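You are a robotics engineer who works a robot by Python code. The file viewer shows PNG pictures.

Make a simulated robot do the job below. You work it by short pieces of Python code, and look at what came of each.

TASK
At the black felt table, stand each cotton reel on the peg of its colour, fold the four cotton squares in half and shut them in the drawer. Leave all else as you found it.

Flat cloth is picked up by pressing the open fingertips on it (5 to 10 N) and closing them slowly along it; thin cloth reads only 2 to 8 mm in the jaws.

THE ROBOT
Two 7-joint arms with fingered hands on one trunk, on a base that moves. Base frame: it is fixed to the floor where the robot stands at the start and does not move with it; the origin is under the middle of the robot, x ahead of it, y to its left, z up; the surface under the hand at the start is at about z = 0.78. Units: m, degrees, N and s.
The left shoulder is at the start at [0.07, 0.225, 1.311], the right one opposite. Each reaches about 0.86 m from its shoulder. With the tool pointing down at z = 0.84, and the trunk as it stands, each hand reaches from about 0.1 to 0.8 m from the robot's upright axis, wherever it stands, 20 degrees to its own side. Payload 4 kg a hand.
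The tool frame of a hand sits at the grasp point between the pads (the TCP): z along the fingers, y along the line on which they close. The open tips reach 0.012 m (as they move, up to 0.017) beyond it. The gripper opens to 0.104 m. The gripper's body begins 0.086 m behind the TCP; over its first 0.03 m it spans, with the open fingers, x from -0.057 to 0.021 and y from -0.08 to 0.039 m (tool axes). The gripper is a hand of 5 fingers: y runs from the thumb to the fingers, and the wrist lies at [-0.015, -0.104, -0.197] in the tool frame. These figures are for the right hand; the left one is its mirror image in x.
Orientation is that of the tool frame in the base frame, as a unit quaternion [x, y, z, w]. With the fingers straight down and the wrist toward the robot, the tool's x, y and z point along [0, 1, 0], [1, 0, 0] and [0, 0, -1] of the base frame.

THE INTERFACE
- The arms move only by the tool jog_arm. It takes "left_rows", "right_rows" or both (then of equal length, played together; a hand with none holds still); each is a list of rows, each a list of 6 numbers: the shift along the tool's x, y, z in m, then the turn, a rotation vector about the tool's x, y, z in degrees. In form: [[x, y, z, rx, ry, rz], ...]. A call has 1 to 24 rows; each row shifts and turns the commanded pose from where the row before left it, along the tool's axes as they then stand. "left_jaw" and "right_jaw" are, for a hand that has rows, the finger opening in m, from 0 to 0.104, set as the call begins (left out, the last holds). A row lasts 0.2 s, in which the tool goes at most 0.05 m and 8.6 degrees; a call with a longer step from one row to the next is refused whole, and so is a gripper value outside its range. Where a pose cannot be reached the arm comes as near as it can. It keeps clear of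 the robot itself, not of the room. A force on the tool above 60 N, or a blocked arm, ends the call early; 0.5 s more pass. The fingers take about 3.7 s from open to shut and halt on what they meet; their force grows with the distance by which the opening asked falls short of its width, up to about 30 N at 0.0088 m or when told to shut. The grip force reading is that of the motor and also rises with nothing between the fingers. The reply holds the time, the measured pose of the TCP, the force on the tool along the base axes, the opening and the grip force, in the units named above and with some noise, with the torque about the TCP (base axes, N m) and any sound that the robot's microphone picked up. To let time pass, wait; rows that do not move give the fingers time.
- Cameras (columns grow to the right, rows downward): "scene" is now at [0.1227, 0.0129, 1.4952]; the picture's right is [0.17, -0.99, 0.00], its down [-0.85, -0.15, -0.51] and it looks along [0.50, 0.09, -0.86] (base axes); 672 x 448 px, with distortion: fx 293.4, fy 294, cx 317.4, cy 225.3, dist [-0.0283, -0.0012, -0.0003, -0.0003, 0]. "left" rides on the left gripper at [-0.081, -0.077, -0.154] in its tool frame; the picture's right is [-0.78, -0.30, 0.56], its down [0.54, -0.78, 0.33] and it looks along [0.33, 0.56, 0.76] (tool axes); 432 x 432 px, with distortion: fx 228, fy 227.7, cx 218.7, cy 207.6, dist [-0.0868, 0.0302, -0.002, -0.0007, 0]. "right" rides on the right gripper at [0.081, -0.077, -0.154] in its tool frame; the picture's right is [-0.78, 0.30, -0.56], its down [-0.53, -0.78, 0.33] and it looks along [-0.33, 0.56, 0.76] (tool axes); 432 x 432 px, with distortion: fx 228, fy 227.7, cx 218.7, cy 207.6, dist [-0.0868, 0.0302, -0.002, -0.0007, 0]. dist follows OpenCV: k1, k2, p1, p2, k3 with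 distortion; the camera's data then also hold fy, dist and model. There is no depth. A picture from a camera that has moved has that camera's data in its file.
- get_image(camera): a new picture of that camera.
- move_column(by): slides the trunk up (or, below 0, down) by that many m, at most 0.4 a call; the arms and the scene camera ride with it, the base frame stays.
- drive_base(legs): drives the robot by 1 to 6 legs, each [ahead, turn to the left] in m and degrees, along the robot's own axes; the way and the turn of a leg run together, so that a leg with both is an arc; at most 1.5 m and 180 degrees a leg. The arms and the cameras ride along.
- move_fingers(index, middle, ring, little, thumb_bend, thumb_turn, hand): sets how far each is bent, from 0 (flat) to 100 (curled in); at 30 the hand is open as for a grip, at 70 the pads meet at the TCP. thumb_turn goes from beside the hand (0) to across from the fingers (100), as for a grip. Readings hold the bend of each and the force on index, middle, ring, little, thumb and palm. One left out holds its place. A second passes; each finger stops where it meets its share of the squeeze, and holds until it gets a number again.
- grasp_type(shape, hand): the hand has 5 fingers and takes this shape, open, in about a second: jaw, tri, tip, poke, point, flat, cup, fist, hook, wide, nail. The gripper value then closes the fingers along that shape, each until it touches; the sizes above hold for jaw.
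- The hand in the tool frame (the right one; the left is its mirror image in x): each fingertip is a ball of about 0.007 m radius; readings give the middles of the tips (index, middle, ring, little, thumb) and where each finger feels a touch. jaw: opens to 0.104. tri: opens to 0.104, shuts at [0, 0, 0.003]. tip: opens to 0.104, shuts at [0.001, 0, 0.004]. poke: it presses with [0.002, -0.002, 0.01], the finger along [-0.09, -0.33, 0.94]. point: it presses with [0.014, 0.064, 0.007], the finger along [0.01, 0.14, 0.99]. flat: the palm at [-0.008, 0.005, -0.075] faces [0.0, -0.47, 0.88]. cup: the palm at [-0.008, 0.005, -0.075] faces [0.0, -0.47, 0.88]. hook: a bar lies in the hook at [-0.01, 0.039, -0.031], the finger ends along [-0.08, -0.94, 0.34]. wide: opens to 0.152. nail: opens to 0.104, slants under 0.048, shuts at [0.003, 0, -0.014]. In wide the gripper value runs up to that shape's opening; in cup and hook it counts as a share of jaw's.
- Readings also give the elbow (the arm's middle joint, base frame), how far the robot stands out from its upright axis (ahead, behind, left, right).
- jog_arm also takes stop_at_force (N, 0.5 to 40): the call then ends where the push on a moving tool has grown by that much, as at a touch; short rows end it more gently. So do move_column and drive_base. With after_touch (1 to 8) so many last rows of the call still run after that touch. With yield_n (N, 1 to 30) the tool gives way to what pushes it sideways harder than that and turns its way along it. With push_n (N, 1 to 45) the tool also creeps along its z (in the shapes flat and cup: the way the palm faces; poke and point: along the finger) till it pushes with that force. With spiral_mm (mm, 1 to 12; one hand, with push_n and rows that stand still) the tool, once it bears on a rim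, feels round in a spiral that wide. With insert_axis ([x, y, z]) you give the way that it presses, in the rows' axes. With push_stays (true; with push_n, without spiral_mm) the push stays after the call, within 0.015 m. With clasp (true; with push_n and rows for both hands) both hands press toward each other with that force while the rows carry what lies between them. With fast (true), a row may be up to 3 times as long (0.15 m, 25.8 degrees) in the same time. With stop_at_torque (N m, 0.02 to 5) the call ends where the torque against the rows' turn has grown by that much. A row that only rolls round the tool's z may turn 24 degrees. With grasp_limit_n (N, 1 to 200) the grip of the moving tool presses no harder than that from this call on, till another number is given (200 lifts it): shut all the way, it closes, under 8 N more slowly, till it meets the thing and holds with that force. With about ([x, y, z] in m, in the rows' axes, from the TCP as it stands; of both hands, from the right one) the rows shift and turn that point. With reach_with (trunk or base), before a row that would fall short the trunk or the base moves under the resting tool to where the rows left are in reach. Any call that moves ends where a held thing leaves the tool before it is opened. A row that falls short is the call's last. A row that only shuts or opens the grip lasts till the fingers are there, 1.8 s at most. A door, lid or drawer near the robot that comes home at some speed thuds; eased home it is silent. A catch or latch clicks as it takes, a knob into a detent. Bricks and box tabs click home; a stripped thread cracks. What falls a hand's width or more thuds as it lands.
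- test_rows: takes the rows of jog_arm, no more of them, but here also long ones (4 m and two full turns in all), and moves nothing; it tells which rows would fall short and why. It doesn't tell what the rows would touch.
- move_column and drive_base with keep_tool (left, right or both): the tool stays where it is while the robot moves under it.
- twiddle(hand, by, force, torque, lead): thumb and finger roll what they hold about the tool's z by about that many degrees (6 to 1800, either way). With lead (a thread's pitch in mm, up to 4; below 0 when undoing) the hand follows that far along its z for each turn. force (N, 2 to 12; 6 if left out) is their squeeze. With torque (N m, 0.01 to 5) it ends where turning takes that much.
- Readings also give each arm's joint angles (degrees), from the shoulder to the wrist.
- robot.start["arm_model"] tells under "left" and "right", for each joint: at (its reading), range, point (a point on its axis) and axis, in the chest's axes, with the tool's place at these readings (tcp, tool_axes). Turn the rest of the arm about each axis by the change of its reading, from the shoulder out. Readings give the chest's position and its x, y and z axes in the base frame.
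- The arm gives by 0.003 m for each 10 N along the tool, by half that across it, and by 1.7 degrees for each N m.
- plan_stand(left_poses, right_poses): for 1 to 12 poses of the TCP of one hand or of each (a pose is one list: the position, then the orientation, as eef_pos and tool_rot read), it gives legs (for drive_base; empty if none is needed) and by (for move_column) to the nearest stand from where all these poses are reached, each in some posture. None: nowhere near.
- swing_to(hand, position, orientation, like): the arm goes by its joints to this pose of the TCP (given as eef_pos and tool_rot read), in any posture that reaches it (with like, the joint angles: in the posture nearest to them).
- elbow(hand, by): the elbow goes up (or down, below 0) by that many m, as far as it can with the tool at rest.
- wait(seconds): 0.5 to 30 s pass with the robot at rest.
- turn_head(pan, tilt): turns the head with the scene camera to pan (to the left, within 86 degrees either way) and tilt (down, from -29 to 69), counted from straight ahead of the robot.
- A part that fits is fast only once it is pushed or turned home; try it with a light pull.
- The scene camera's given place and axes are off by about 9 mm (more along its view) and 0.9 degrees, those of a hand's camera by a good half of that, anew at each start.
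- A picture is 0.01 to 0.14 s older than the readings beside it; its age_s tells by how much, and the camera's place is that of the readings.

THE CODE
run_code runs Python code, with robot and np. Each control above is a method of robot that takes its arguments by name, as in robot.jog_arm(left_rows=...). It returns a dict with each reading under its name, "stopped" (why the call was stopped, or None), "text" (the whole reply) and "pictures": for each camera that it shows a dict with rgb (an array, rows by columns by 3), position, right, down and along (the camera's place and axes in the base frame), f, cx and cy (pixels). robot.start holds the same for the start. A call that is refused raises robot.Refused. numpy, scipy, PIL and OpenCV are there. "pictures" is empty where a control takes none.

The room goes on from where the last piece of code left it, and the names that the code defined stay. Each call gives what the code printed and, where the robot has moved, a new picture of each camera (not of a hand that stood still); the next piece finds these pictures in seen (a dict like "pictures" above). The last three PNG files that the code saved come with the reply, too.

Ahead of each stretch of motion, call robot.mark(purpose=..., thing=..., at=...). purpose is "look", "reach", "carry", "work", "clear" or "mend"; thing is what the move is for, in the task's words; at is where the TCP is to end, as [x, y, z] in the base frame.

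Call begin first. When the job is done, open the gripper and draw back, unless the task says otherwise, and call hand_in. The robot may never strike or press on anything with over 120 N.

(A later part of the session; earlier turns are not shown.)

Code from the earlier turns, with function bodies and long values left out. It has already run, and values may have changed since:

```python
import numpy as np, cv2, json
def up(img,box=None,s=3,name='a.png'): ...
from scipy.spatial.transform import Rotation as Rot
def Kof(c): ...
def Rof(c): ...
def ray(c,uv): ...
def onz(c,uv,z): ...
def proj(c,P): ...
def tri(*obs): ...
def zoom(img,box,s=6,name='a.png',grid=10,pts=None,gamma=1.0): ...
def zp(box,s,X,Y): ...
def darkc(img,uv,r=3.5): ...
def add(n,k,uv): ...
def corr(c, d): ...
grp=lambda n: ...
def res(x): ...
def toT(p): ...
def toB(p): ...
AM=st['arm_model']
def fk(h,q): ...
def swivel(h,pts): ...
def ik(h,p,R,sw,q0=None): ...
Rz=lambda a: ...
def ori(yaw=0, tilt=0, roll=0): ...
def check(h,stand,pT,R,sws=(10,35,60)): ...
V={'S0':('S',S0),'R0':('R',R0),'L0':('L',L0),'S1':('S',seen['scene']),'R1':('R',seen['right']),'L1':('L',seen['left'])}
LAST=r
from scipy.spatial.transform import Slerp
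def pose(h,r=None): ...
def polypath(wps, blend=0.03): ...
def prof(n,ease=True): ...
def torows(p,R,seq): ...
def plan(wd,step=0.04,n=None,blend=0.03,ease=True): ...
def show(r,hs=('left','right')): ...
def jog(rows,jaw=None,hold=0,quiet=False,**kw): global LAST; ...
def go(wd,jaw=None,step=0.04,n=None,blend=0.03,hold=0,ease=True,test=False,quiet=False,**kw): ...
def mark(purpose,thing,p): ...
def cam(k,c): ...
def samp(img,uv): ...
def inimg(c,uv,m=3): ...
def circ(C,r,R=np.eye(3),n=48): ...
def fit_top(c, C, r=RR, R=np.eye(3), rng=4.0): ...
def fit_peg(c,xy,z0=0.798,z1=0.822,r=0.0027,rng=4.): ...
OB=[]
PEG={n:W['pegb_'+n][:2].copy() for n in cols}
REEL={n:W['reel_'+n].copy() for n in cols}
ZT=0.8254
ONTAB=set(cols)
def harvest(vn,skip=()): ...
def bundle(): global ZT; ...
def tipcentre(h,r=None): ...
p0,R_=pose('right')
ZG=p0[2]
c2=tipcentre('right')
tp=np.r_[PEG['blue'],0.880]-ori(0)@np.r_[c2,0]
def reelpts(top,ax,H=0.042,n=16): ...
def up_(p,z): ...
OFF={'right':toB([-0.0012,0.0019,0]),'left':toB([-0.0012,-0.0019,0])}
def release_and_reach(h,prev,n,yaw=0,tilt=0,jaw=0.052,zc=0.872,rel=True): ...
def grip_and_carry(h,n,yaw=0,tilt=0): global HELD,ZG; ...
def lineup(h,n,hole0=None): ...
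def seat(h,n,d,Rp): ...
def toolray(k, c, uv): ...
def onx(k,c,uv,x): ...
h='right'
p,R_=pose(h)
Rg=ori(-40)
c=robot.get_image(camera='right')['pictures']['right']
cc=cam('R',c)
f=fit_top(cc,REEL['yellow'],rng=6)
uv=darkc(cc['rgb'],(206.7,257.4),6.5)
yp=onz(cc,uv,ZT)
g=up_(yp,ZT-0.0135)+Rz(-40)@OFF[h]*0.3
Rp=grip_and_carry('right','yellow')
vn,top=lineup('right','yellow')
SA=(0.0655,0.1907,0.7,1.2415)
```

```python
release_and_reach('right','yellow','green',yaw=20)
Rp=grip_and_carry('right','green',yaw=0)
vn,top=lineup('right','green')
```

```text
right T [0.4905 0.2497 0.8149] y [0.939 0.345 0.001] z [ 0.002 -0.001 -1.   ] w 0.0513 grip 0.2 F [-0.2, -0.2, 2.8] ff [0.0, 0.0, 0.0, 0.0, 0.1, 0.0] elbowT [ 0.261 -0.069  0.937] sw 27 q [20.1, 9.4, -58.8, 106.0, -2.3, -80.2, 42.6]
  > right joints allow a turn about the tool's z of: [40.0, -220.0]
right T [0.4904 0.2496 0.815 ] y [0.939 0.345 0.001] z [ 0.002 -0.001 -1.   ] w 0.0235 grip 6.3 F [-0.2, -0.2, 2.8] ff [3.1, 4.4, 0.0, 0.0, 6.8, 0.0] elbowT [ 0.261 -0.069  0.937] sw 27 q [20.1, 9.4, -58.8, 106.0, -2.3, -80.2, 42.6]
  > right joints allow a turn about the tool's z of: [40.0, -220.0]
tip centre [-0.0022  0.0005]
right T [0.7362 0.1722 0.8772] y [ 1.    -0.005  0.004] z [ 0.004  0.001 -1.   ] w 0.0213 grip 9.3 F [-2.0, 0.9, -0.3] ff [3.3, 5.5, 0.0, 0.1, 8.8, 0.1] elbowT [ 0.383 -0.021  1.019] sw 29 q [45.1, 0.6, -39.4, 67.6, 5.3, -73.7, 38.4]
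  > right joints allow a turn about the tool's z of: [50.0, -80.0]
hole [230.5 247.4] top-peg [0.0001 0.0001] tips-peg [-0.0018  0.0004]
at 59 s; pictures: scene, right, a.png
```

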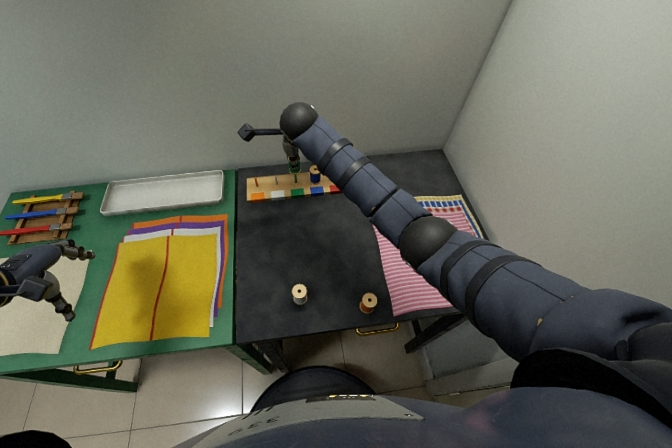

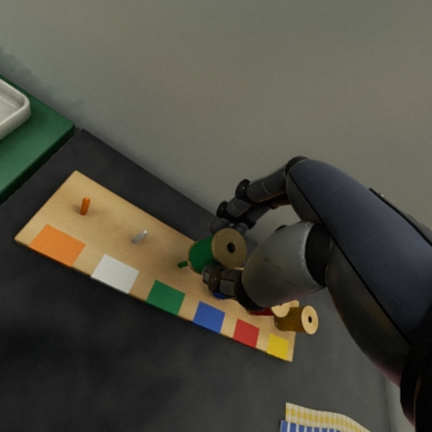

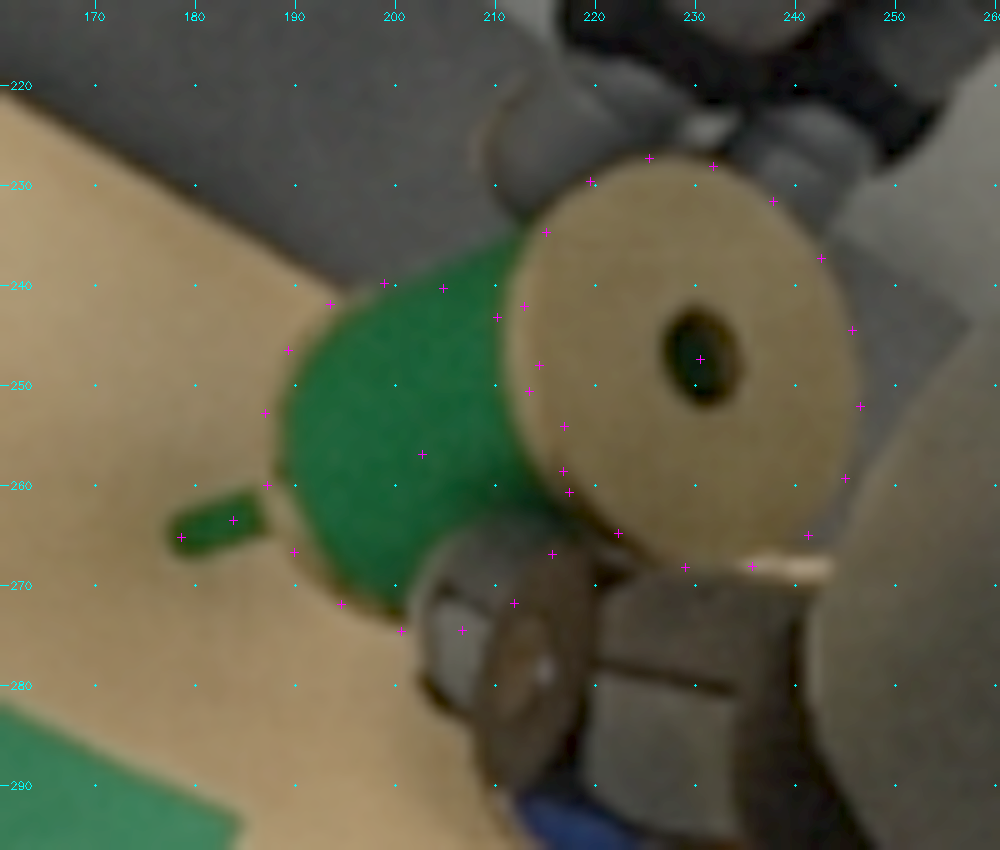

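```python
r=seat('right','green',(0.0003,-0.0002),Rp)
if pose('right')[0][2]-ZG<0.016:
    release_and_reach('right','green','white',yaw=30)
    Rp=grip_and_carry('right','white',yaw=0)
    vn,top=lineup('right','white')
```

```text
right T [0.7361 0.1722 0.8283] y [ 1.     0.003 -0.003] z [-0.003  0.003 -1.   ] w 0.0218 grip 9.4 F [0.3, 0.1, 4.0] ff [4.6, 5.7, 0.1, 0.1, 8.9, 0.0] elbowT [ 0.376 -0.018  1.013] sw 29 q [43.5, 0.2, -41.2, 60.9, 4.8, -66.0, 39.6]
  > right joints allow a turn about the tool's z of: [50.0, -80.0]
above grasp height 0.01330000000000009
right T [0.4084 0.1941 0.8156] y [ 0.869  0.495 -0.001] z [-0.002  0.001 -1.   ] w 0.0519 grip 0.0 F [0.6, 0.0, 1.4] ff [0.0, 0.0, 0.0, 0.0, 0.1, 0.1] elbowT [ 0.209 -0.15   0.94 ] sw 30 q [11.2, 23.8, -60.7, 123.8, -0.6, -77.6, 38.2]
  > right joints allow a turn about the tool's z of: [70.0, -250.0]
right T [0.4086 0.1941 0.8158] y [ 0.869  0.495 -0.001] z [-0.002  0.001 -1.   ] w 0.0209 grip 6.4 F [0.6, 0.1, 1.6] ff [2.5, 3.8, 0.0, 0.0, 5.8, 0.0] elbowT [ 0.209 -0.15   0.94 ] sw 30 q [11.2, 23.8, -60.7, 123.8, -0.6, -77.6, 38.2]
  > right joints allow a turn about the tool's z of: [70.0, -250.0]
tip centre [-0.0041 -0.002 ]
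right T [0.7383 0.2299 0.8777] y [1.    0.003 0.003] z [ 0.003 -0.    -1.   ] w 0.0228 grip 6.7 F [-1.0, -0.5, 0.6] ff [2.3, 4.0, 0.0, 0.0, 6.2, 0.0] elbowT [0.409 0.    1.056] sw 41 q [53.5, -2.6, -53.5, 58.2, 12.1, -70.8, 49.0]
  > right joints allow a turn about the tool's z of: [40.0, -80.0]
hole [232.8 251.3] top-peg [0.0013 0.0005] tips-peg [-0.0004  0.0018]
at 72 s; pictures: scene, right, a.png
```

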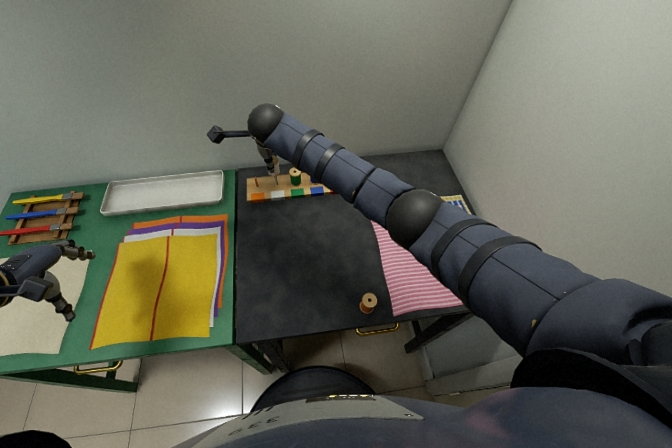

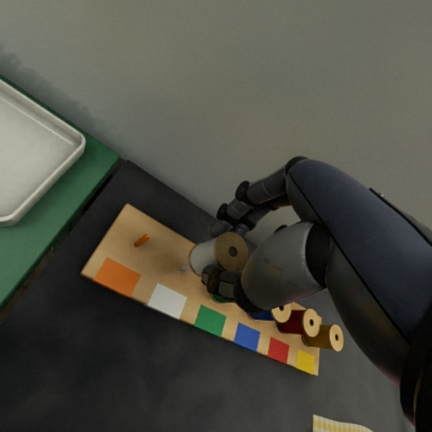

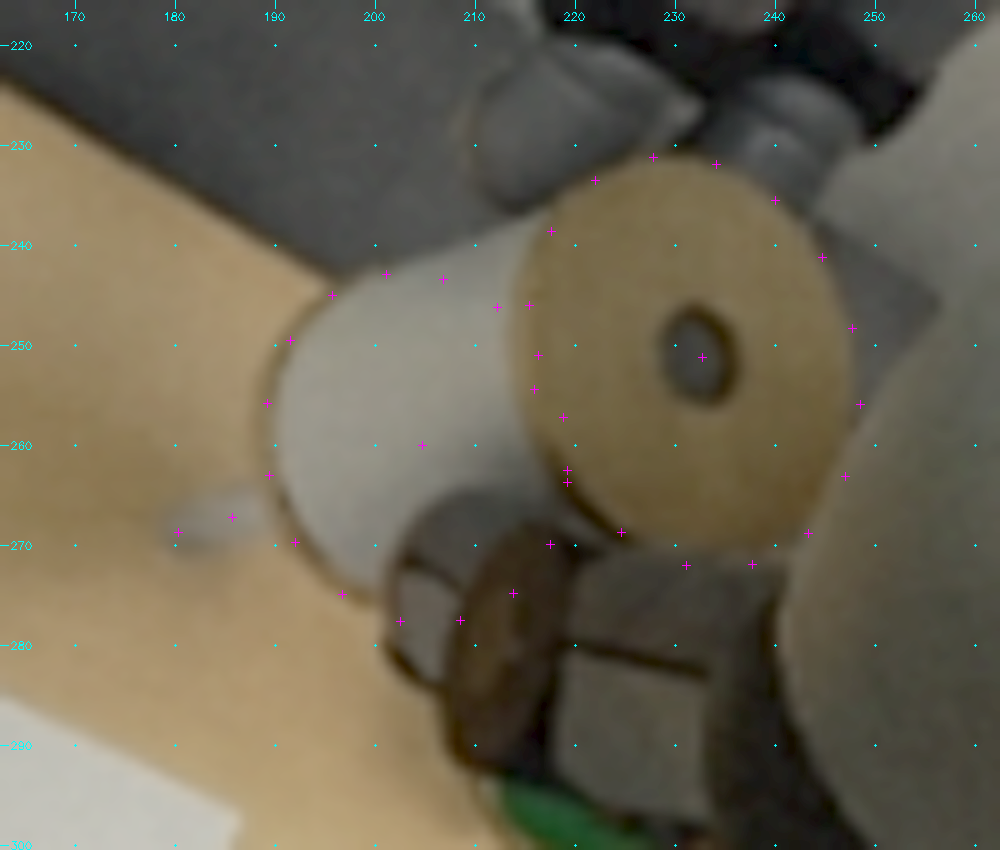

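```python
r=seat('right','white',(-0.001,-0.001),Rp)
def wallgap(pT):
    # distance from a point (table axes) to the right wall / door frame / door
    u,v=pT[:2]
    if u>0.2: return v+0.303
    return min(v+0.375,np.hypot(0.2-u,max(v+0.303,0)))
def chest(r=None):
    r=r or LAST; return np.array(r['chest position']),np.array(r['chest axes']).T
def elbows(h,seq,sws=(25,35,45),every=2):
    c,Rc=chest()
    for sw in sws:
        q=np.array(LAST[h+'_joint angles']); o=[];em=0;mq=1e9
        for p,R in seq[::-1][::every][::-1]:
            q,e,pts=ik(h,Rc.T@(p-c),Rc.T@R,sw,q); E=toT(c+Rc@pts[3]); o.append((wallgap(E),*E)); em=max(em,e); lo,hi=np.array(AM[h]['range']).T; mq=min(mq,np.minimum(q-lo,hi-q).min())
        o=np.array(o); print(h,'sw',sw,'min wall gap,elbow',o[o[:,0].argmin()],'lowest',o[o[:,3].argmin(),1:],'ik err %.1f joint margin %.0f'%(em,mq),'last q',np.round(q))
p,R_=pose('right')
for y in(0,15):
    g=up_(REEL['orange'],0.815); rows,seq=plan({'right':[(up_(p,.884),R_),(up_(g,.88),ori(y)),(g,ori(y))]}); elbows('right',seq['right'])
```

```text
right T [0.7379 0.2294 0.829 ] y [1.    0.005 0.003] z [ 0.003 -0.    -1.   ] w 0.0231 grip 6.4 F [-0.1, 0.8, 3.5] ff [2.6, 4.3, 0.0, 0.0, 6.3, 0.1] elbowT [ 0.416 -0.005  1.065] sw 55 q [56.3, -1.1, -67.2, 51.6, 19.4, -61.9, 57.0]
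  > right joints allow a turn about the tool's z of: [30.0, -70.0]
above grasp height 0.01319999999999999
right sw 25 min wall gap,elbow [ 0.1445  0.1454 -0.1692  0.9402] lowest [ 0.2101 -0.129   0.9334] ik err 0.0 joint margin 1 last q [-17.  33. -39. 137. -15. -79.  52.]
right sw 35 min wall gap,elbow [ 0.1035  0.1244 -0.2322  0.9777] lowest [ 0.2403 -0.1608  0.9542] ik err 0.0 joint margin 1 last q [ -9.  40. -48. 137. -14. -81.  61.]
right sw 45 min wall gap,elbow [ 0.0587  0.1661 -0.255   0.9978] lowest [ 0.2716 -0.1867  0.9809] ik err 0.0 joint margin 1 last q [  1.  45. -59. 137. -12. -83.  70.]
right sw 25 min wall gap,elbow [ 0.1522  0.1246 -0.1708  0.9411] lowest [ 0.2    -0.1357  0.9334] ik err 0.0 joint margin 0 last q [-24.  30. -27. 137.  -3. -69.  28.]
right sw 35 min wall gap,elbow [ 0.1061  0.1555 -0.2067  0.9605] lowest [ 0.2282 -0.1696  0.9541] ik err 0.0 joint margin 0 last q [-18.  38. -34. 137.  -4. -69.  38.]
right sw 45 min wall gap,elbow [ 0.0677  0.1892 -0.2362  0.9855] lowest [ 0.2578 -0.1976  0.9808] ik err 0.0 joint margin 0 last q [-10.  45. -44. 137.  -5. -70.  48.]
at 75 s; pictures: scene, right
```

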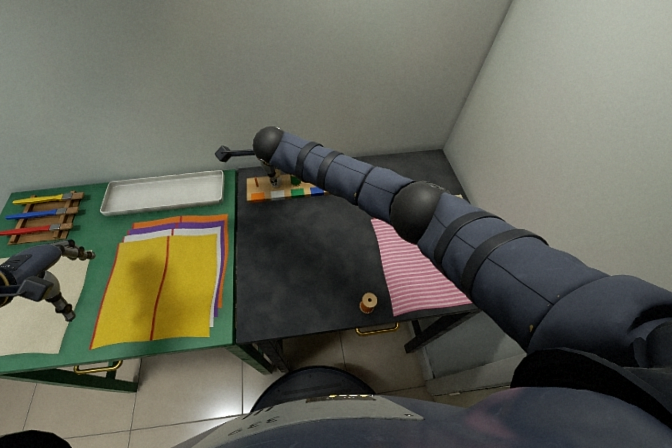

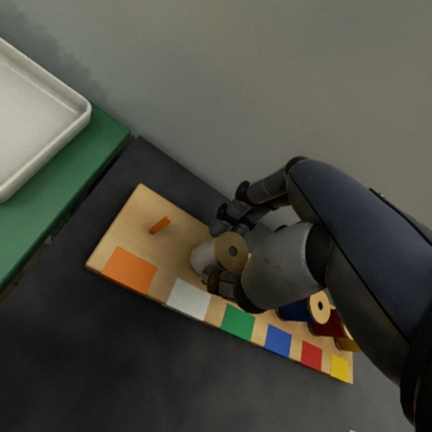

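```python
h='right'; p,R_=pose(h); g=up_(REEL['orange'],ZT-0.0135)+OFF[h]*0.5; Rg=ori(8)
mark('clear','white cotton reel',up_(p,0.88)); jog({h:[[0]*6]},jaw=0.052,quiet=True)
mark('reach','orange cotton reel',g)
mid=up_(0.35*p+0.65*g,0.882)
r=go({h:[(up_(p,0.885),R_),(mid,ori(5))]},blend=0.025,step=0.035,test=True)
if swivel(h,fk(h,r['right_joint angles'])[2])<38:
    r=go({h:[(up_(g,0.878),Rg),(g,Rg)]},blend=0.025,step=0.03,test=True)
    Rp=grip_and_carry('right','orange',yaw=12)
    vn,top=lineup('right','orange')
```

```text
right T [0.499  0.1131 0.8839] y [ 0.996  0.089 -0.004] z [-0.004  0.002 -1.   ] w 0.0522 grip 0.1 F [0.3, 0.5, -0.3] ff [0.1, 0.0, 0.1, 0.1, 0.0, 0.0] elbowT [ 0.319 -0.207  1.026] sw 58 q [38.1, 35.3, -67.9, 125.7, 14.7, -90.2, 68.9]
  > right joints allow a turn about the tool's z of: [30.0, -250.0]
at 79 s; pictures: scene, right
```

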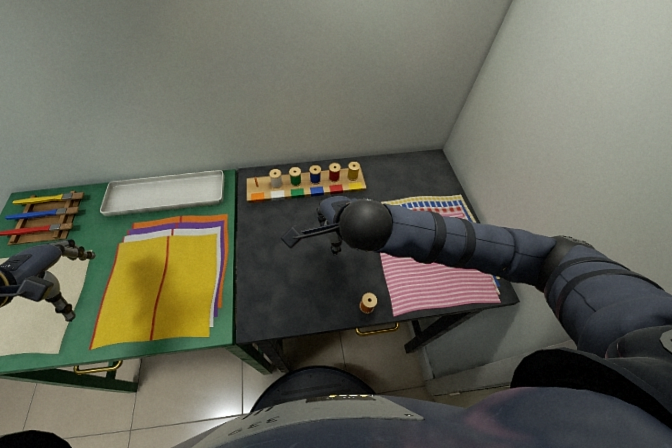

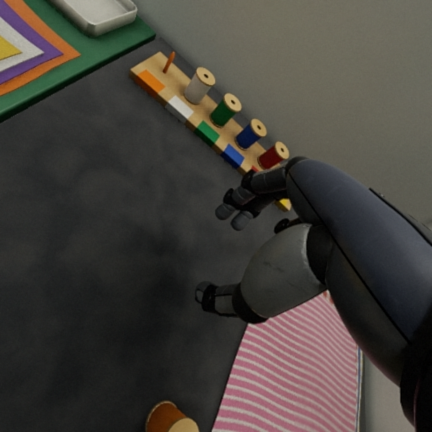

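```python
LAST=r=robot.elbow(hand='right',by=-0.085); show(r,['right'])
if swivel(h,fk(h,r['right_joint angles'])[2])<36:
    r=go({h:[(up_(g,0.878),Rg),(g,Rg)]},blend=0.025,step=0.03,test=True)
    Rp=grip_and_carry('right','orange',yaw=12)
    vn,top=lineup('right','orange')
```

```text
right T [0.4992 0.1132 0.8841] y [ 0.996  0.089 -0.008] z [-0.008  0.003 -1.   ] w 0.0522 grip 0.1 F [-1.1, -1.7, 2.1] ff [0.1, 0.0, 0.0, 0.1, 0.1, 0.1] elbowT [ 0.24  -0.142  0.947] sw 31 q [16.2, 21.9, -43.3, 125.6, 2.9, -94.1, 44.4]
right hand would fall short: row 6 (row 6: joint 4 at its end (1 is at the shoulder); short by 0.024 m and 1.0 degrees; another posture of the arm reaches the last pose; with reach_with the robot looks for a place from which the rows are in reach)
right fingertips at the last pose, as now bent (base frame): [[0.39, 0.119, 0.811], [0.395, 0.102, 0.811], [0.36, 0.076, 0.871], [0.362, 0.064, 0.877], [0.328, 0.092, 0.812]]
Traceback (most recent call last):
  File "code25", line 4, in <module>
    r=go({h:[(up_(g,0.878),Rg),(g,Rg)]},blend=0.025,step=0.03,test=True)
  File "code9", line 63, in go
    if not t.startswith('every row'): print(t); raise RuntimeError('not in reach')
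                                                ^^^^^^^^^^^^^^^^^^^^^^^^^^^^^^^^^^
RuntimeError: not in reach
at 80 s; pictures: scene
```

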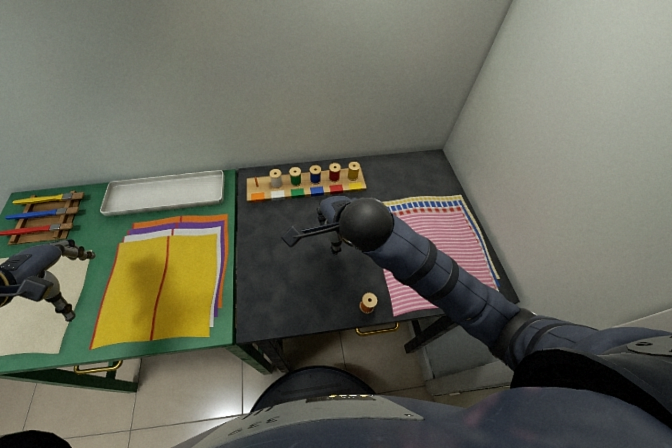

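```python
Rg=ori(45); g=up_(REEL['orange'],ZT-0.0135)+Rz(45)@OFF[h]*0.5+toB([0.001,0,0])
wp={h:[(up_(g,0.868),Rg),(g,Rg)]}
rows,seq=plan(wp,0.03,blend=0.02); elbows(h,seq[h],(28,38))
r=go(wp,blend=0.02,step=0.03,test=True)
r=jog({h:[[0]*6]},jaw=0.0,hold=1,grasp_limit_n=9)
assert 0.018<r[h+'_width']<0.032
HELD='orange'; ONTAB.discard('orange'); p0,R0_=pose(h); ZG=p0[2]; c2=tipcentre(h); print(c2)
Rp=ori(12); tp=np.r_[PEG['orange'],ZG+0.062]+toB([-0.0015,-0.0005,0])-(Rp@np.r_[c2,0])*[1,1,0]
mark('carry','orange cotton reel',up_(tp,ZG+0.012))
r=go({h:[(p0+toB([0.005,0.003,0.04]),R0_),(up_(0.3*p0+0.7*tp,ZG+0.082),Rp),(tp,Rp)]},step=0.04,hold=1,test=True)
vn,top=lineup('right','orange')
```

```text
right sw 28 min wall gap,elbow [ 0.1421  0.1698 -0.1642  0.9399] lowest [ 0.2118 -0.1442  0.9393] ik err 0.0 joint margin 3 last q [-24.  24. -12. 134.  29. -68. -19.]
right sw 38 min wall gap,elbow [ 0.1021  0.1505 -0.2137  0.965 ] lowest [ 0.2404 -0.1764  0.962 ] ik err 0.0 joint margin 3 last q [-22.  33. -18. 134.  28. -64. -10.]
STOPPED stopped in row 7 (right hand): the arm was blocked (forearm on something outside); the commanded pose is now the measured one
right T [0.4302 0.0819 0.8763] y [0.896 0.444 0.001] z [ 0.002 -0.001 -1.   ] w 0.0524 grip 0.1 F [-0.3, -1.1, 1.8] ff [0.0, 0.1, 0.1, 0.0, 0.0, 0.0] elbowT [ 0.188 -0.232  0.982] sw 45 q [7.2, 39.3, -41.7, 137.3, 15.6, -79.0, 32.9]
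  > right joints allow a turn about the tool's z of: [80.0, -250.0]
  > the right forearm leant on something, up to 21 N
  > stops so far: 1
  > stopped in row 7 (right hand): the arm was blocked (forearm on something outside); the commanded pose is now the measured one
right T [0.4302 0.0818 0.8764] y [0.897 0.441 0.002] z [ 0.001  0.002 -1.   ] w 0.0 grip 3.1 F [-0.3, -1.2, 1.7] ff [0.0, 0.0, 0.1, 0.0, 0.1, 0.0] elbowT [ 0.188 -0.232  0.982] sw 45 q [7.2, 39.3, -41.7, 137.3, 15.6, -79.1, 33.0]
  > right joints allow a turn about the tool's z of: [80.0, -250.0]
  > stops so far: 1
Traceback (most recent call last):
  File "code26", line 7, in <module>
    assert 0.018<r[h+'_width']<0.032
           ^^^^^^^^^^^^^^^^^^^^^^^^^
AssertionError
at 85 s; pictures: scene, right
```

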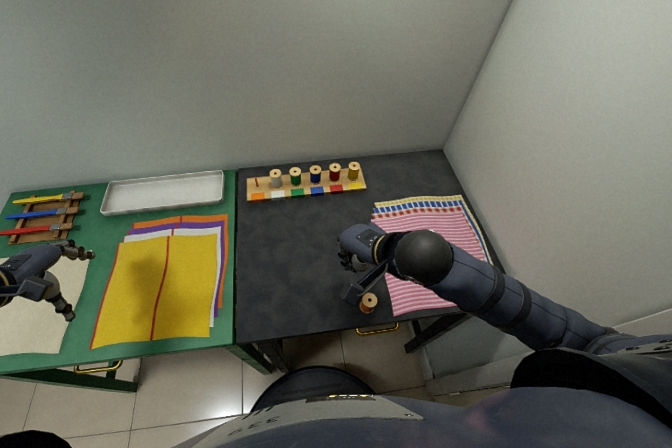

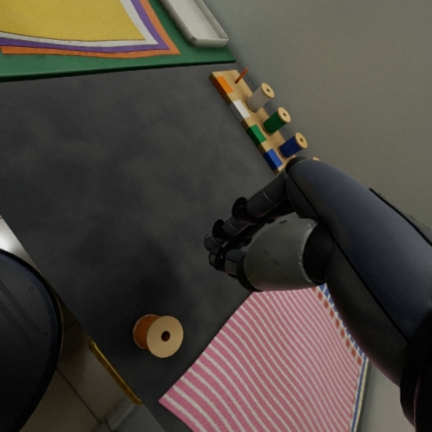

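```python
def jac(h,q):
    m=AM[h]; T=np.eye(4); ax=[];pt=[]
    for i in range(7):
        a=np.array(m['axis'][i]); a/=np.linalg.norm(a); p=np.array(m['point'][i]); ax.append(T[:3,:3]@a); pt.append(T[:3,:3]@p+T[:3,3])
        R=Rot.from_rotvec(a*np.radians(q[i]-m['at'][i])).as_matrix(); M=np.eye(4); M[:3,:3]=R; M[:3,3]=p-R@p; T=T@M
    P=T[:3,:3]@np.array(m['tcp'])+T[:3,3]; ax=np.array(ax)
    return np.r_[np.cross(ax,P-np.array(pt)).T,ax.T],P,T[:3,:3]@np.array(m['tool_axes']).T,np.array(pt)
def track(h,q,seq,w=np.ones(7)):
    q=np.array(q,float); out=[]
    for p,R in seq:
        for _ in range(6):
            J,P,Rr,pts=jac(h,q); e=np.r_[p-P,Rot.from_matrix(R@Rr.T).as_rotvec()]; Jw=J*w
            q=q+np.degrees(np.clip(w*(Jw.T@np.linalg.solve(Jw@Jw.T+1e-5*np.eye(6),e)),-.15,.15))
        out.append((q.copy(),jac(h,q)[3]))
    return out
Q=[[8.8,-5.2,-33.7,122.7,-19.6,-100.4,25.0],[7.5,19.1,-26.3,122.6,1.8,-88.2,32.2],[3.2,18.8,-27.7,116.5,-1.8,-78.7,34.1],[44.0,7.3,-37.8,72.5,10.3,-74.2,35.4],[40.7,6.7,-38.8,67.3,7.9,-65.8,36.0],[30.5,6.1,-45.1,84.8,-0.5,-76.3,45.9],[42.6,14.6,-36.9,76.4,15.2,-73.3,32.9],[40.2,13.2,-37.7,70.2,13.2,-65.3,33.0],[43.5,15.1,-28.8,55.7,-1.6,-71.0,59.3],[37.9,18.4,-33.4,72.5,17.3,-64.3,27.3],[20.1,9.4,-58.8,106.0,-2.3,-80.2,42.6],[43.5,0.2,-41.2,60.9,4.8,-66.0,39.6],[11.2,23.8,-60.7,123.8,-0.6,-77.6,38.2],[53.5,-2.6,-53.5,58.2,12.1,-70.8,49.0],[56.3,-1.1,-67.2,51.6,19.4,-61.9,57.0],[38.1,35.3,-67.9,125.7,14.7,-90.2,68.9],None,[16.2,21.9,-43.3,125.6,2.9,-94.1,44.4],[7.2,39.3,-41.7,137.3,15.6,-79.0,32.9]]
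for a,b in zip(Q[:-1],Q[1:]):
    if a is None or b is None: continue
    A_,B_=fk('right',a),fk('right',b); sl=Slerp([0,1],Rot.from_matrix([A_[1],B_[1]]))
    o=track('right',a,[(A_[0]+t*(B_[0]-A_[0]),sl(t).as_matrix()) for t in np.linspace(0,1,15)])
    print('sw from %.0f to %.0f; least-motion model %.0f'%(swivel('right',A_[2]),swivel('right',B_[2]),swivel('right',o[-1][1])))
cs=cam('S',seen['scene'])
zoom(cs['rgb'],(380,220,672,448),4,'a.png',gamma=.6,grid=20,pts=proj(cs,[toB([u,-.303,z]) for u in(.2,.3) for z in(0,.3,.6,.8,.98)]))
```

```text
sw from 1 to 24; least-motion model 10
sw from 24 to 23; least-motion model 24
sw from 23 to 31; least-motion model 20
sw from 31 to 31; least-motion model 32
sw from 31 to 28; least-motion model 27
sw from 28 to 36; least-motion model 34
sw from 36 to 35; least-motion model 36
sw from 35 to 33; least-motion model 33
sw from 33 to 37; least-motion model 38
sw from 37 to 27; least-motion model 22
sw from 27 to 29; least-motion model 32
sw from 29 to 30; least-motion model 26
sw from 30 to 41; least-motion model 30
sw from 41 to 55; least-motion model 41
sw from 55 to 58; least-motion model 59
sw from 31 to 45; least-motion model 45
at 85 s; pictures: a.png
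```

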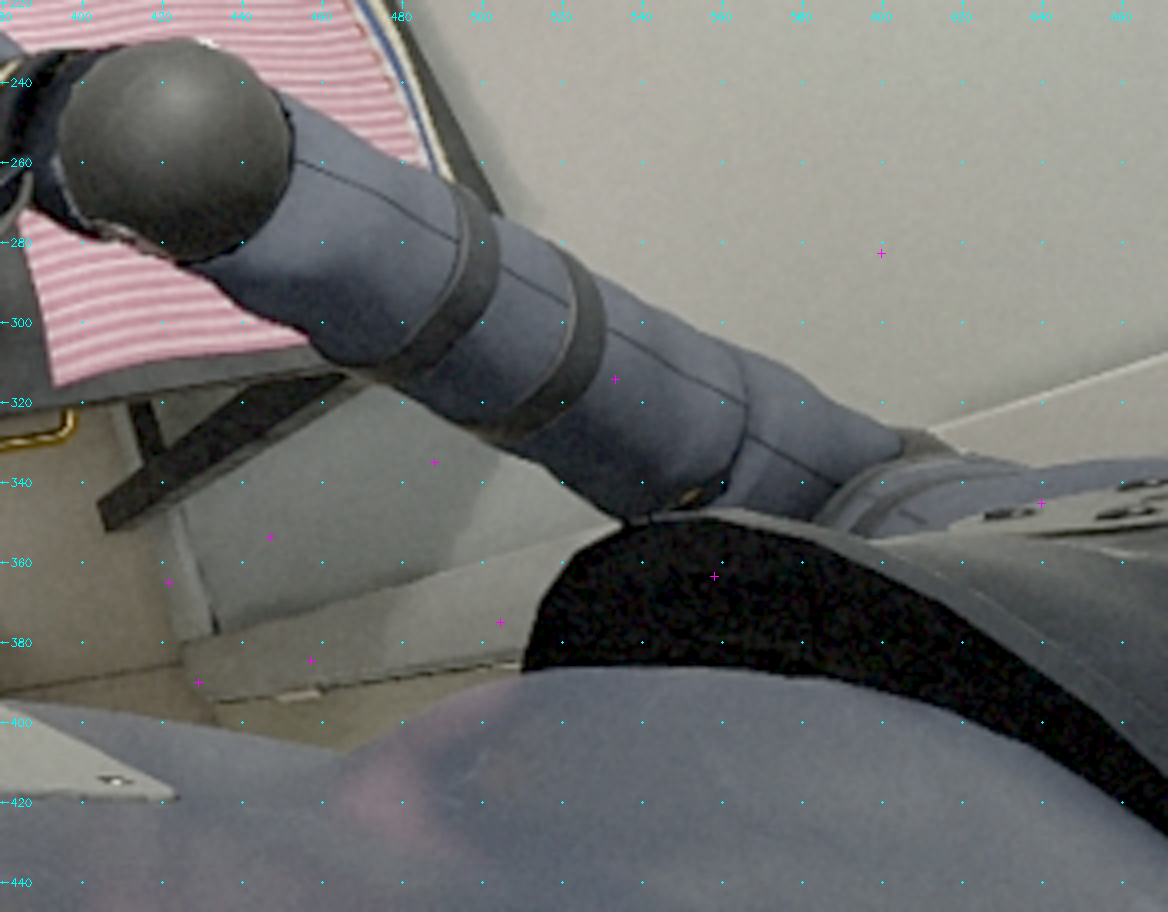

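```python
def wallgap(pT):
    u,v=pT[:2]
    return min(v+0.305 if u>0.14 else v+0.33, np.hypot(max(0.14-u,u-0.25,0),max(v+0.288,0)))
def predict(h,seq,q=None,ch=None,pr=True):
    c,Rc=ch or chest(); o=track(h,LAST[h+'_joint angles'] if q is None else q,[(Rc.T@(p-c),Rc.T@R) for p,R in seq])
    E=np.array([toT(c+Rc@pts[3]) for _,pts in o]); Wr=np.array([toT(c+Rc@pts[5]) for _,pts in o]); g=np.array([wallgap(e) for e in E]); gw=min(wallgap(e) for e in Wr)
    lo,hi=np.array(AM[h]['range']).T; Qs=np.array([q for q,_ in o]); mg=np.minimum(Qs-lo,hi-Qs).min(0)
    if pr: print('  pred',h,'elbow gap %.3f at'%g.min(),np.round(E[g.argmin()],3),'wrist gap %.3f'%gw,'low',np.round(E[E[:,2].argmin()],3),'end sw %.0f'%swivel(h,o[-1][1]),'margin j%d %.0f'%(mg.argmin()+1,mg.min()),'q',np.round(Qs[-1]))
    return g.min(),gw,Qs[-1]
def go(wd,jaw=None,step=0.04,n=None,blend=0.03,hold=0,ease=True,test=True,quiet=False,mingap=0.10,maystop=False,**kw):
    rows,seq=plan(wd,step,n,blend,ease)
    if 'right' in wd:
        g,gw,_=predict('right',seq['right'],pr=not quiet)
        if g<mingap or gw<0.06: raise RuntimeError('too near the wall %.3f %.3f'%(g,gw))
    if test:
        t=robot.test_rows(**{h+'_rows':v[:24] for h,v in rows.items()})['text']
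        if not t.startswith('every row'): print(t); raise RuntimeError('not in reach')
    r=jog(rows,jaw,hold,quiet,**kw)
    if r['stopped'] and not (maystop or 'stop_at_force' in kw): raise RuntimeError('stopped')
    return r
mark('mend','right elbow off the door frame',pose('right')[0])
LAST=r=robot.elbow(hand='right',by=-0.05); show(r,['right'])
for y in(20,30):
    Rg=ori(y); g=up_(REEL['orange'],ZT-0.0135)+Rz(y)@OFF[h]*0.5+toB([0.001,0,0])
    wp={h:[(up_(g,0.858),Rg),(g,Rg)]}
    rows,seq=plan(wp,0.03,blend=0.015); _,_,q=predict(h,seq[h]); print(robot.test_rows(right_rows=rows[h])['text'].split('\n')[0])
```

```text
right T [0.4298 0.0821 0.8764] y [ 0.897  0.441 -0.001] z [-0.002  0.001 -1.   ] w 0.0 grip 3.4 F [-0.9, 0.4, 1.0] ff [0.0, 0.0, 0.0, 0.0, 0.0, 0.1] elbowT [ 0.124 -0.148  0.932] sw 22 q [-6.1, 21.7, -24.8, 137.3, 11.8, -84.3, 11.3]
  > stops so far: 1
  pred right elbow gap 0.139 at [ 0.109 -0.152  0.935] wrist gap 0.289 low [ 0.109 -0.152  0.935] end sw 23 margin j4 1 q [-26.  26. -22. 137.   2. -67.  16.]
every row is in reach
  pred right elbow gap 0.124 at [ 0.055 -0.198  0.968] wrist gap 0.275 low [ 0.111 -0.157  0.937] end sw 32 margin j4 2 q [-24.  31. -21. 136.  12. -64.   8.]
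every row is in reach
at 86 s; pictures: scene
```

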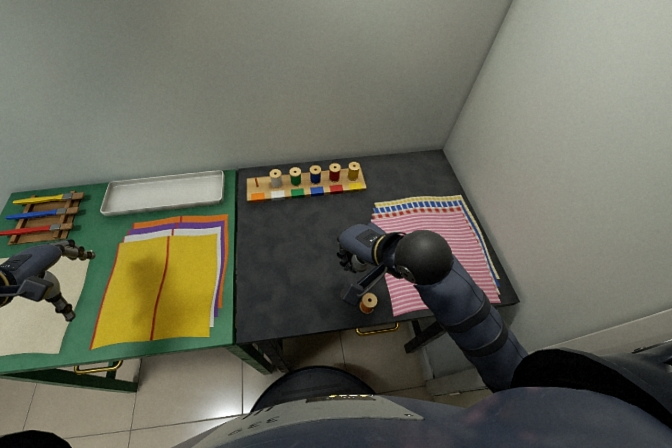

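```python
Rg=ori(26); g=up_(REEL['orange'],ZT-0.0135)+Rz(26)@OFF[h]*0.5+toB([0.001,0,0])
mark('reach','orange cotton reel',g)
r=go({h:[(up_(g,0.857),Rg)]},n=8,jaw=0.052)
assert r['right_width']>0.047
r=go({h:[(g,Rg)]},step=0.02)
r=jog({h:[[0]*6]},jaw=0.0,hold=1,grasp_limit_n=9)
assert 0.018<r[h+'_width']<0.032
HELD='orange'; ONTAB.discard('orange'); p0,R0_=pose(h); ZG=p0[2]; c2=tipcentre(h); print(c2)
Rp=ori(12); tp=np.r_[PEG['orange'],ZG+0.062]+toB([-0.0015,-0.0005,0])-(Rp@np.r_[c2,0])*[1,1,0]
mark('carry','orange cotton reel',up_(tp,ZG+0.012))
r=go({h:[(p0+toB([0.006,0.004,0.03]),R0_),(up_(0.3*p0+0.7*tp,ZG+0.082),Rp),(tp,Rp)]},step=0.04,hold=1,blend=0.02)
vn,top=lineup('right','orange')
```

```text
pred right elbow gap 0.131 at [ 0.073 -0.176  0.951] wrist gap 0.280 low [ 0.121 -0.149  0.933] end sw 28 margin j4 1 q [-22.  29. -20. 143.  10. -74.  12.]
right T [0.3726 0.0489 0.857 ] y [0.897 0.441 0.002] z [ 0.001  0.002 -1.   ] w 0.0512 grip 0.0 F [2.0, 1.1, 1.5] ff [0.1, 0.0, 0.0, 0.0, 0.1, 0.0] elbowT [ 0.048 -0.192  0.966] sw 29 q [-22.0, 29.6, -20.4, 143.4, 10.7, -73.7, 12.2]
  > right joints allow a turn about the tool's z of: [0.0, -290.0]
  > stops so far: 1
  pred right elbow gap 0.135 at [ 0.046 -0.192  0.967] wrist gap 0.279 low [ 0.046 -0.192  0.967] end sw 28 margin j4 2 q [-25.  29. -22. 137.   8. -65.  11.]
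right T [0.3714 0.0495 0.8145] y [0.897 0.441 0.   ] z [ 0.  0. -1.] w 0.0512 grip 0.1 F [0.6, -0.3, 3.3] ff [0.0, 0.1, 0.0, 0.1, 0.1, 0.0] elbowT [ 0.035 -0.19   0.97 ] sw 29 q [-24.9, 29.3, -21.6, 136.7, 8.2, -64.9, 11.4]
  > right joints allow a turn about the tool's z of: [50.0, -290.0]
  > stops so far: 1
right T [0.3714 0.0496 0.8148] y [0.897 0.441 0.002] z [ 0.001  0.002 -1.   ] w 0.0241 grip 9.7 F [0.5, -0.3, 3.3] ff [4.2, 4.3, 0.0, 0.1, 7.9, 0.1] elbowT [ 0.035 -0.19   0.97 ] sw 28 q [-24.9, 29.2, -21.6, 136.8, 8.2, -64.9, 11.4]
  > right joints allow a turn about the tool's z of: [50.0, -290.0]
  > stops so far: 1
[-0.0008 -0.002 ]
  pred right elbow gap 0.136 at [ 0.058 -0.179  0.956] wrist gap 0.282 low [ 0.165 -0.094  0.918] end sw 10 margin j4 4 q [ 48. -17. -28.  50.  -4. -65.  24.]
right T [0.7389 0.2789 0.8763] y [ 0.979  0.205 -0.001] z [ 0.    -0.006 -1.   ] w 0.024 grip 9.4 F [-0.8, -0.9, 0.9] ff [4.3, 4.2, 0.0, 0.0, 7.9, 0.0] elbowT [0.418 0.026 1.076] sw 46 q [57.7, -6.8, -58.3, 50.0, 20.1, -62.8, 40.4]
  > right joints allow a turn about the tool's z of: [30.0, -50.0]
  > stops so far: 1
hole [230.  248.5] top-peg [ 0.0021 -0.0005] tips-peg [-0.0003 -0.0017]
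at 94 s; pictures: scene, right, a.png
```

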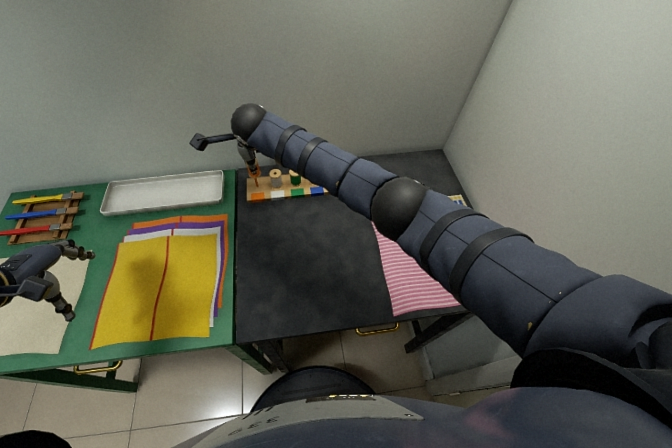

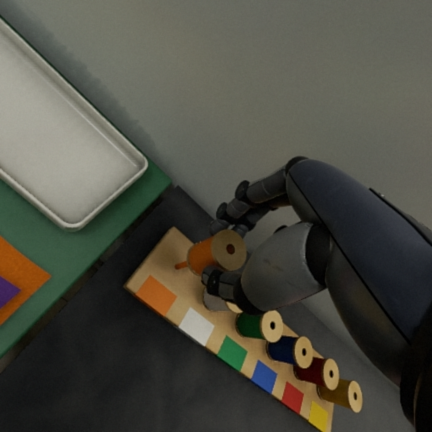

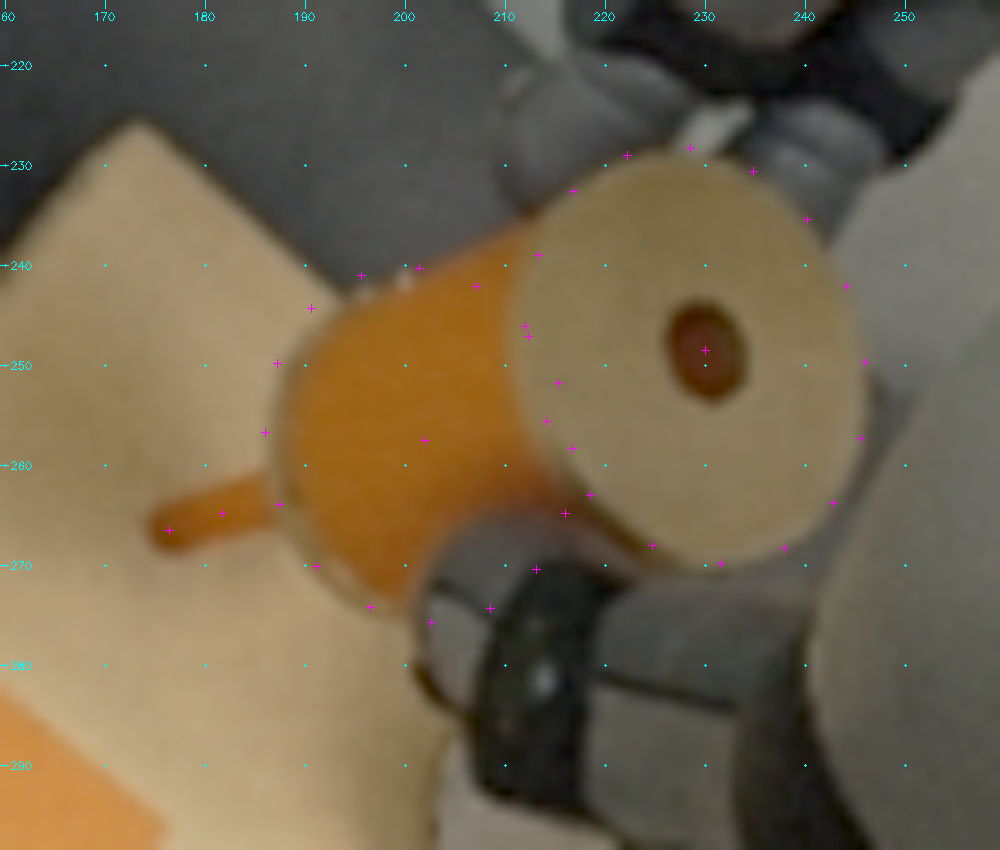

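```python
r=seat('right','orange',(-0.0016,0.001),Rp)
```

```text
pred right elbow gap 0.331 at [0.417 0.026 1.074] wrist gap 0.548 low [0.409 0.038 1.066] end sw 45 margin j2 14 q [ 55.  -9. -60.  42.  19. -55.  41.]
right T [0.7366 0.2811 0.8279] y [0.978 0.208 0.005] z [ 0.004  0.004 -1.   ] w 0.024 grip 9.4 F [1.1, 0.6, 4.5] ff [4.4, 4.6, 0.1, 0.0, 8.0, 0.0] elbowT [0.43  0.024 1.098] sw 69 q [63.1, -6.1, -81.2, 42.4, 34.7, -50.7, 51.0]
  > right joints allow a turn about the tool's z of: [20.0, -40.0]
  > stops so far: 1
above grasp height 0.0131
at 97 s; pictures: scene, right
```

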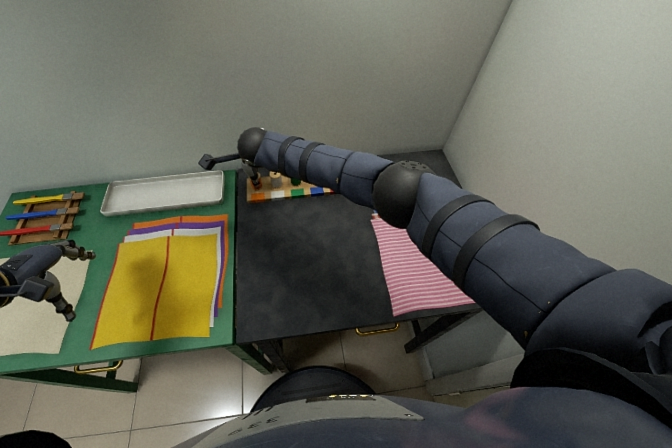

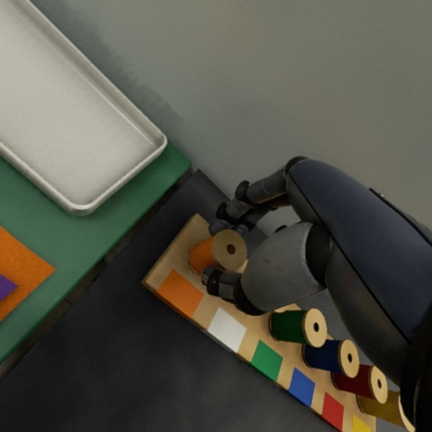

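```python
h='right'; p,R_=pose(h)
mark('clear','orange cotton reel',up_(p+toB([-0.03,-0.03,0]),0.92)); jog({h:[[0]*6]},jaw=0.05,quiet=True)
r=go({h:[(up_(p,0.885),R_),(up_(p+toB([-0.03,-0.03,0]),0.92),ori(5))]},step=0.03,blend=0.02)
mark('reach','drawer',toB([0.42,0.12,0.92]))
LAST=r=robot.drive_base(legs=[[-0.27,-15]]); show(r); print(r['robot x, y, heading'],toT(r['chest position']))
```

```text
pred right elbow gap 0.264 at [ 0.446 -0.041  1.122] wrist gap 0.532 low [0.432 0.019 1.101] end sw 70 margin j2 18 q [ 68.   5. -79.  70.  34. -72.  63.]
right T [0.7069 0.2512 0.9199] y [0.996 0.089 0.005] z [ 0.006 -0.003 -1.   ] w 0.0495 grip 0.1 F [0.8, 0.4, -0.7] ff [0.0, 0.0, 0.0, 0.0, 0.0, 0.1] elbowT [ 0.45  -0.042  1.132] sw 74 q [70.0, 5.6, -82.1, 69.8, 36.0, -70.5, 65.1]
  > right joints allow a turn about the tool's z of: [60.0, -90.0]
  > stops so far: 1
left T [0.262  0.5167 0.9158] y [ 0.97  -0.243  0.   ] z [ 0.  0. -1.] w 0.1037 grip 0.1 F [-0.9, 0.8, 1.2] ff [0.0, 0.0, 0.0, 0.1, 0.0, 0.1] elbowT [-0.108  0.699  1.064] sw 66 q [-32.8, 50.9, 26.6, 130.2, 46.3, -65.9, 18.2]
right T [0.4342 0.1174 0.9186] y [ 0.986 -0.167 -0.001] z [-0.002 -0.004 -1.   ] w 0.0495 grip 0.0 F [0.4, -1.1, 1.9] ff [0.0, 0.0, 0.1, 0.0, 0.1, 0.0] elbowT [ 0.11  -0.101  1.132] sw 74 q [70.0, 5.5, -82.0, 69.6, 36.2, -70.6, 64.8]
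  > stops so far: 1
[-0.2297, 0.1881, -5.9] [-0.201   0.2215  1.2425]
at 102 s; pictures: scene, right, left
```

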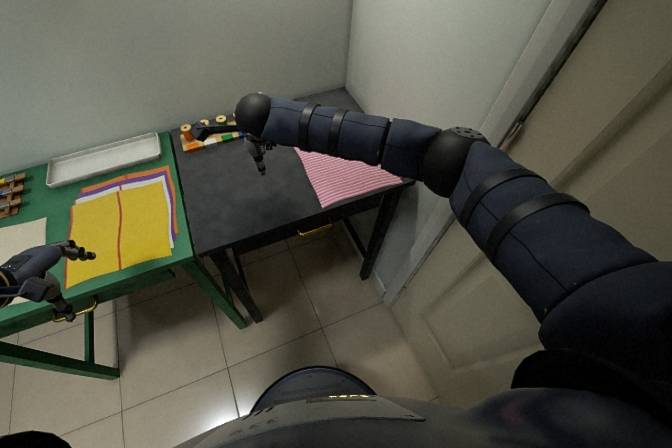

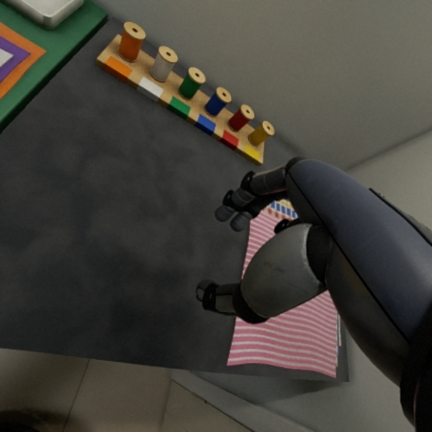

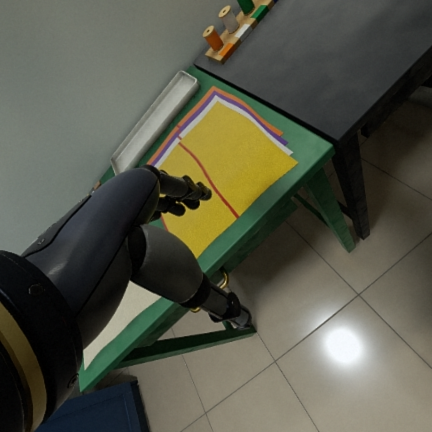

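```python
def avg(name,n=6):
    cs=[robot.get_image(camera=name)['pictures'][name] for _ in range(n)]; c=dict(cs[0]); c['f32']=np.mean([x['rgb'].astype(float) for x in cs],0); c['rgb']=np.clip(c['f32']+.5,0,255).astype(np.uint8); return c
def zoomf(c,box,s,name,gain=1,gamma=.5,**k):
    im=(255*np.clip(c['f32']*gain/255,0,1)**gamma).astype(np.uint8); return zoom(im,box,s,name,**k)
SB=avg('scene'); LB=avg('left'); RB=avg('right',3)
zoomf(SB,(190,170,420,330),5,'a.png',gain=2.5,gamma=.55)
zoomf(LB,(300,60,432,250),6,'b.png',gain=2.5,gamma=.55)
zoomf(RB,(80,0,300,180),5,'c.png',gamma=.8)
```

```text
at 102 s; pictures: a.png, b.png, c.png
```

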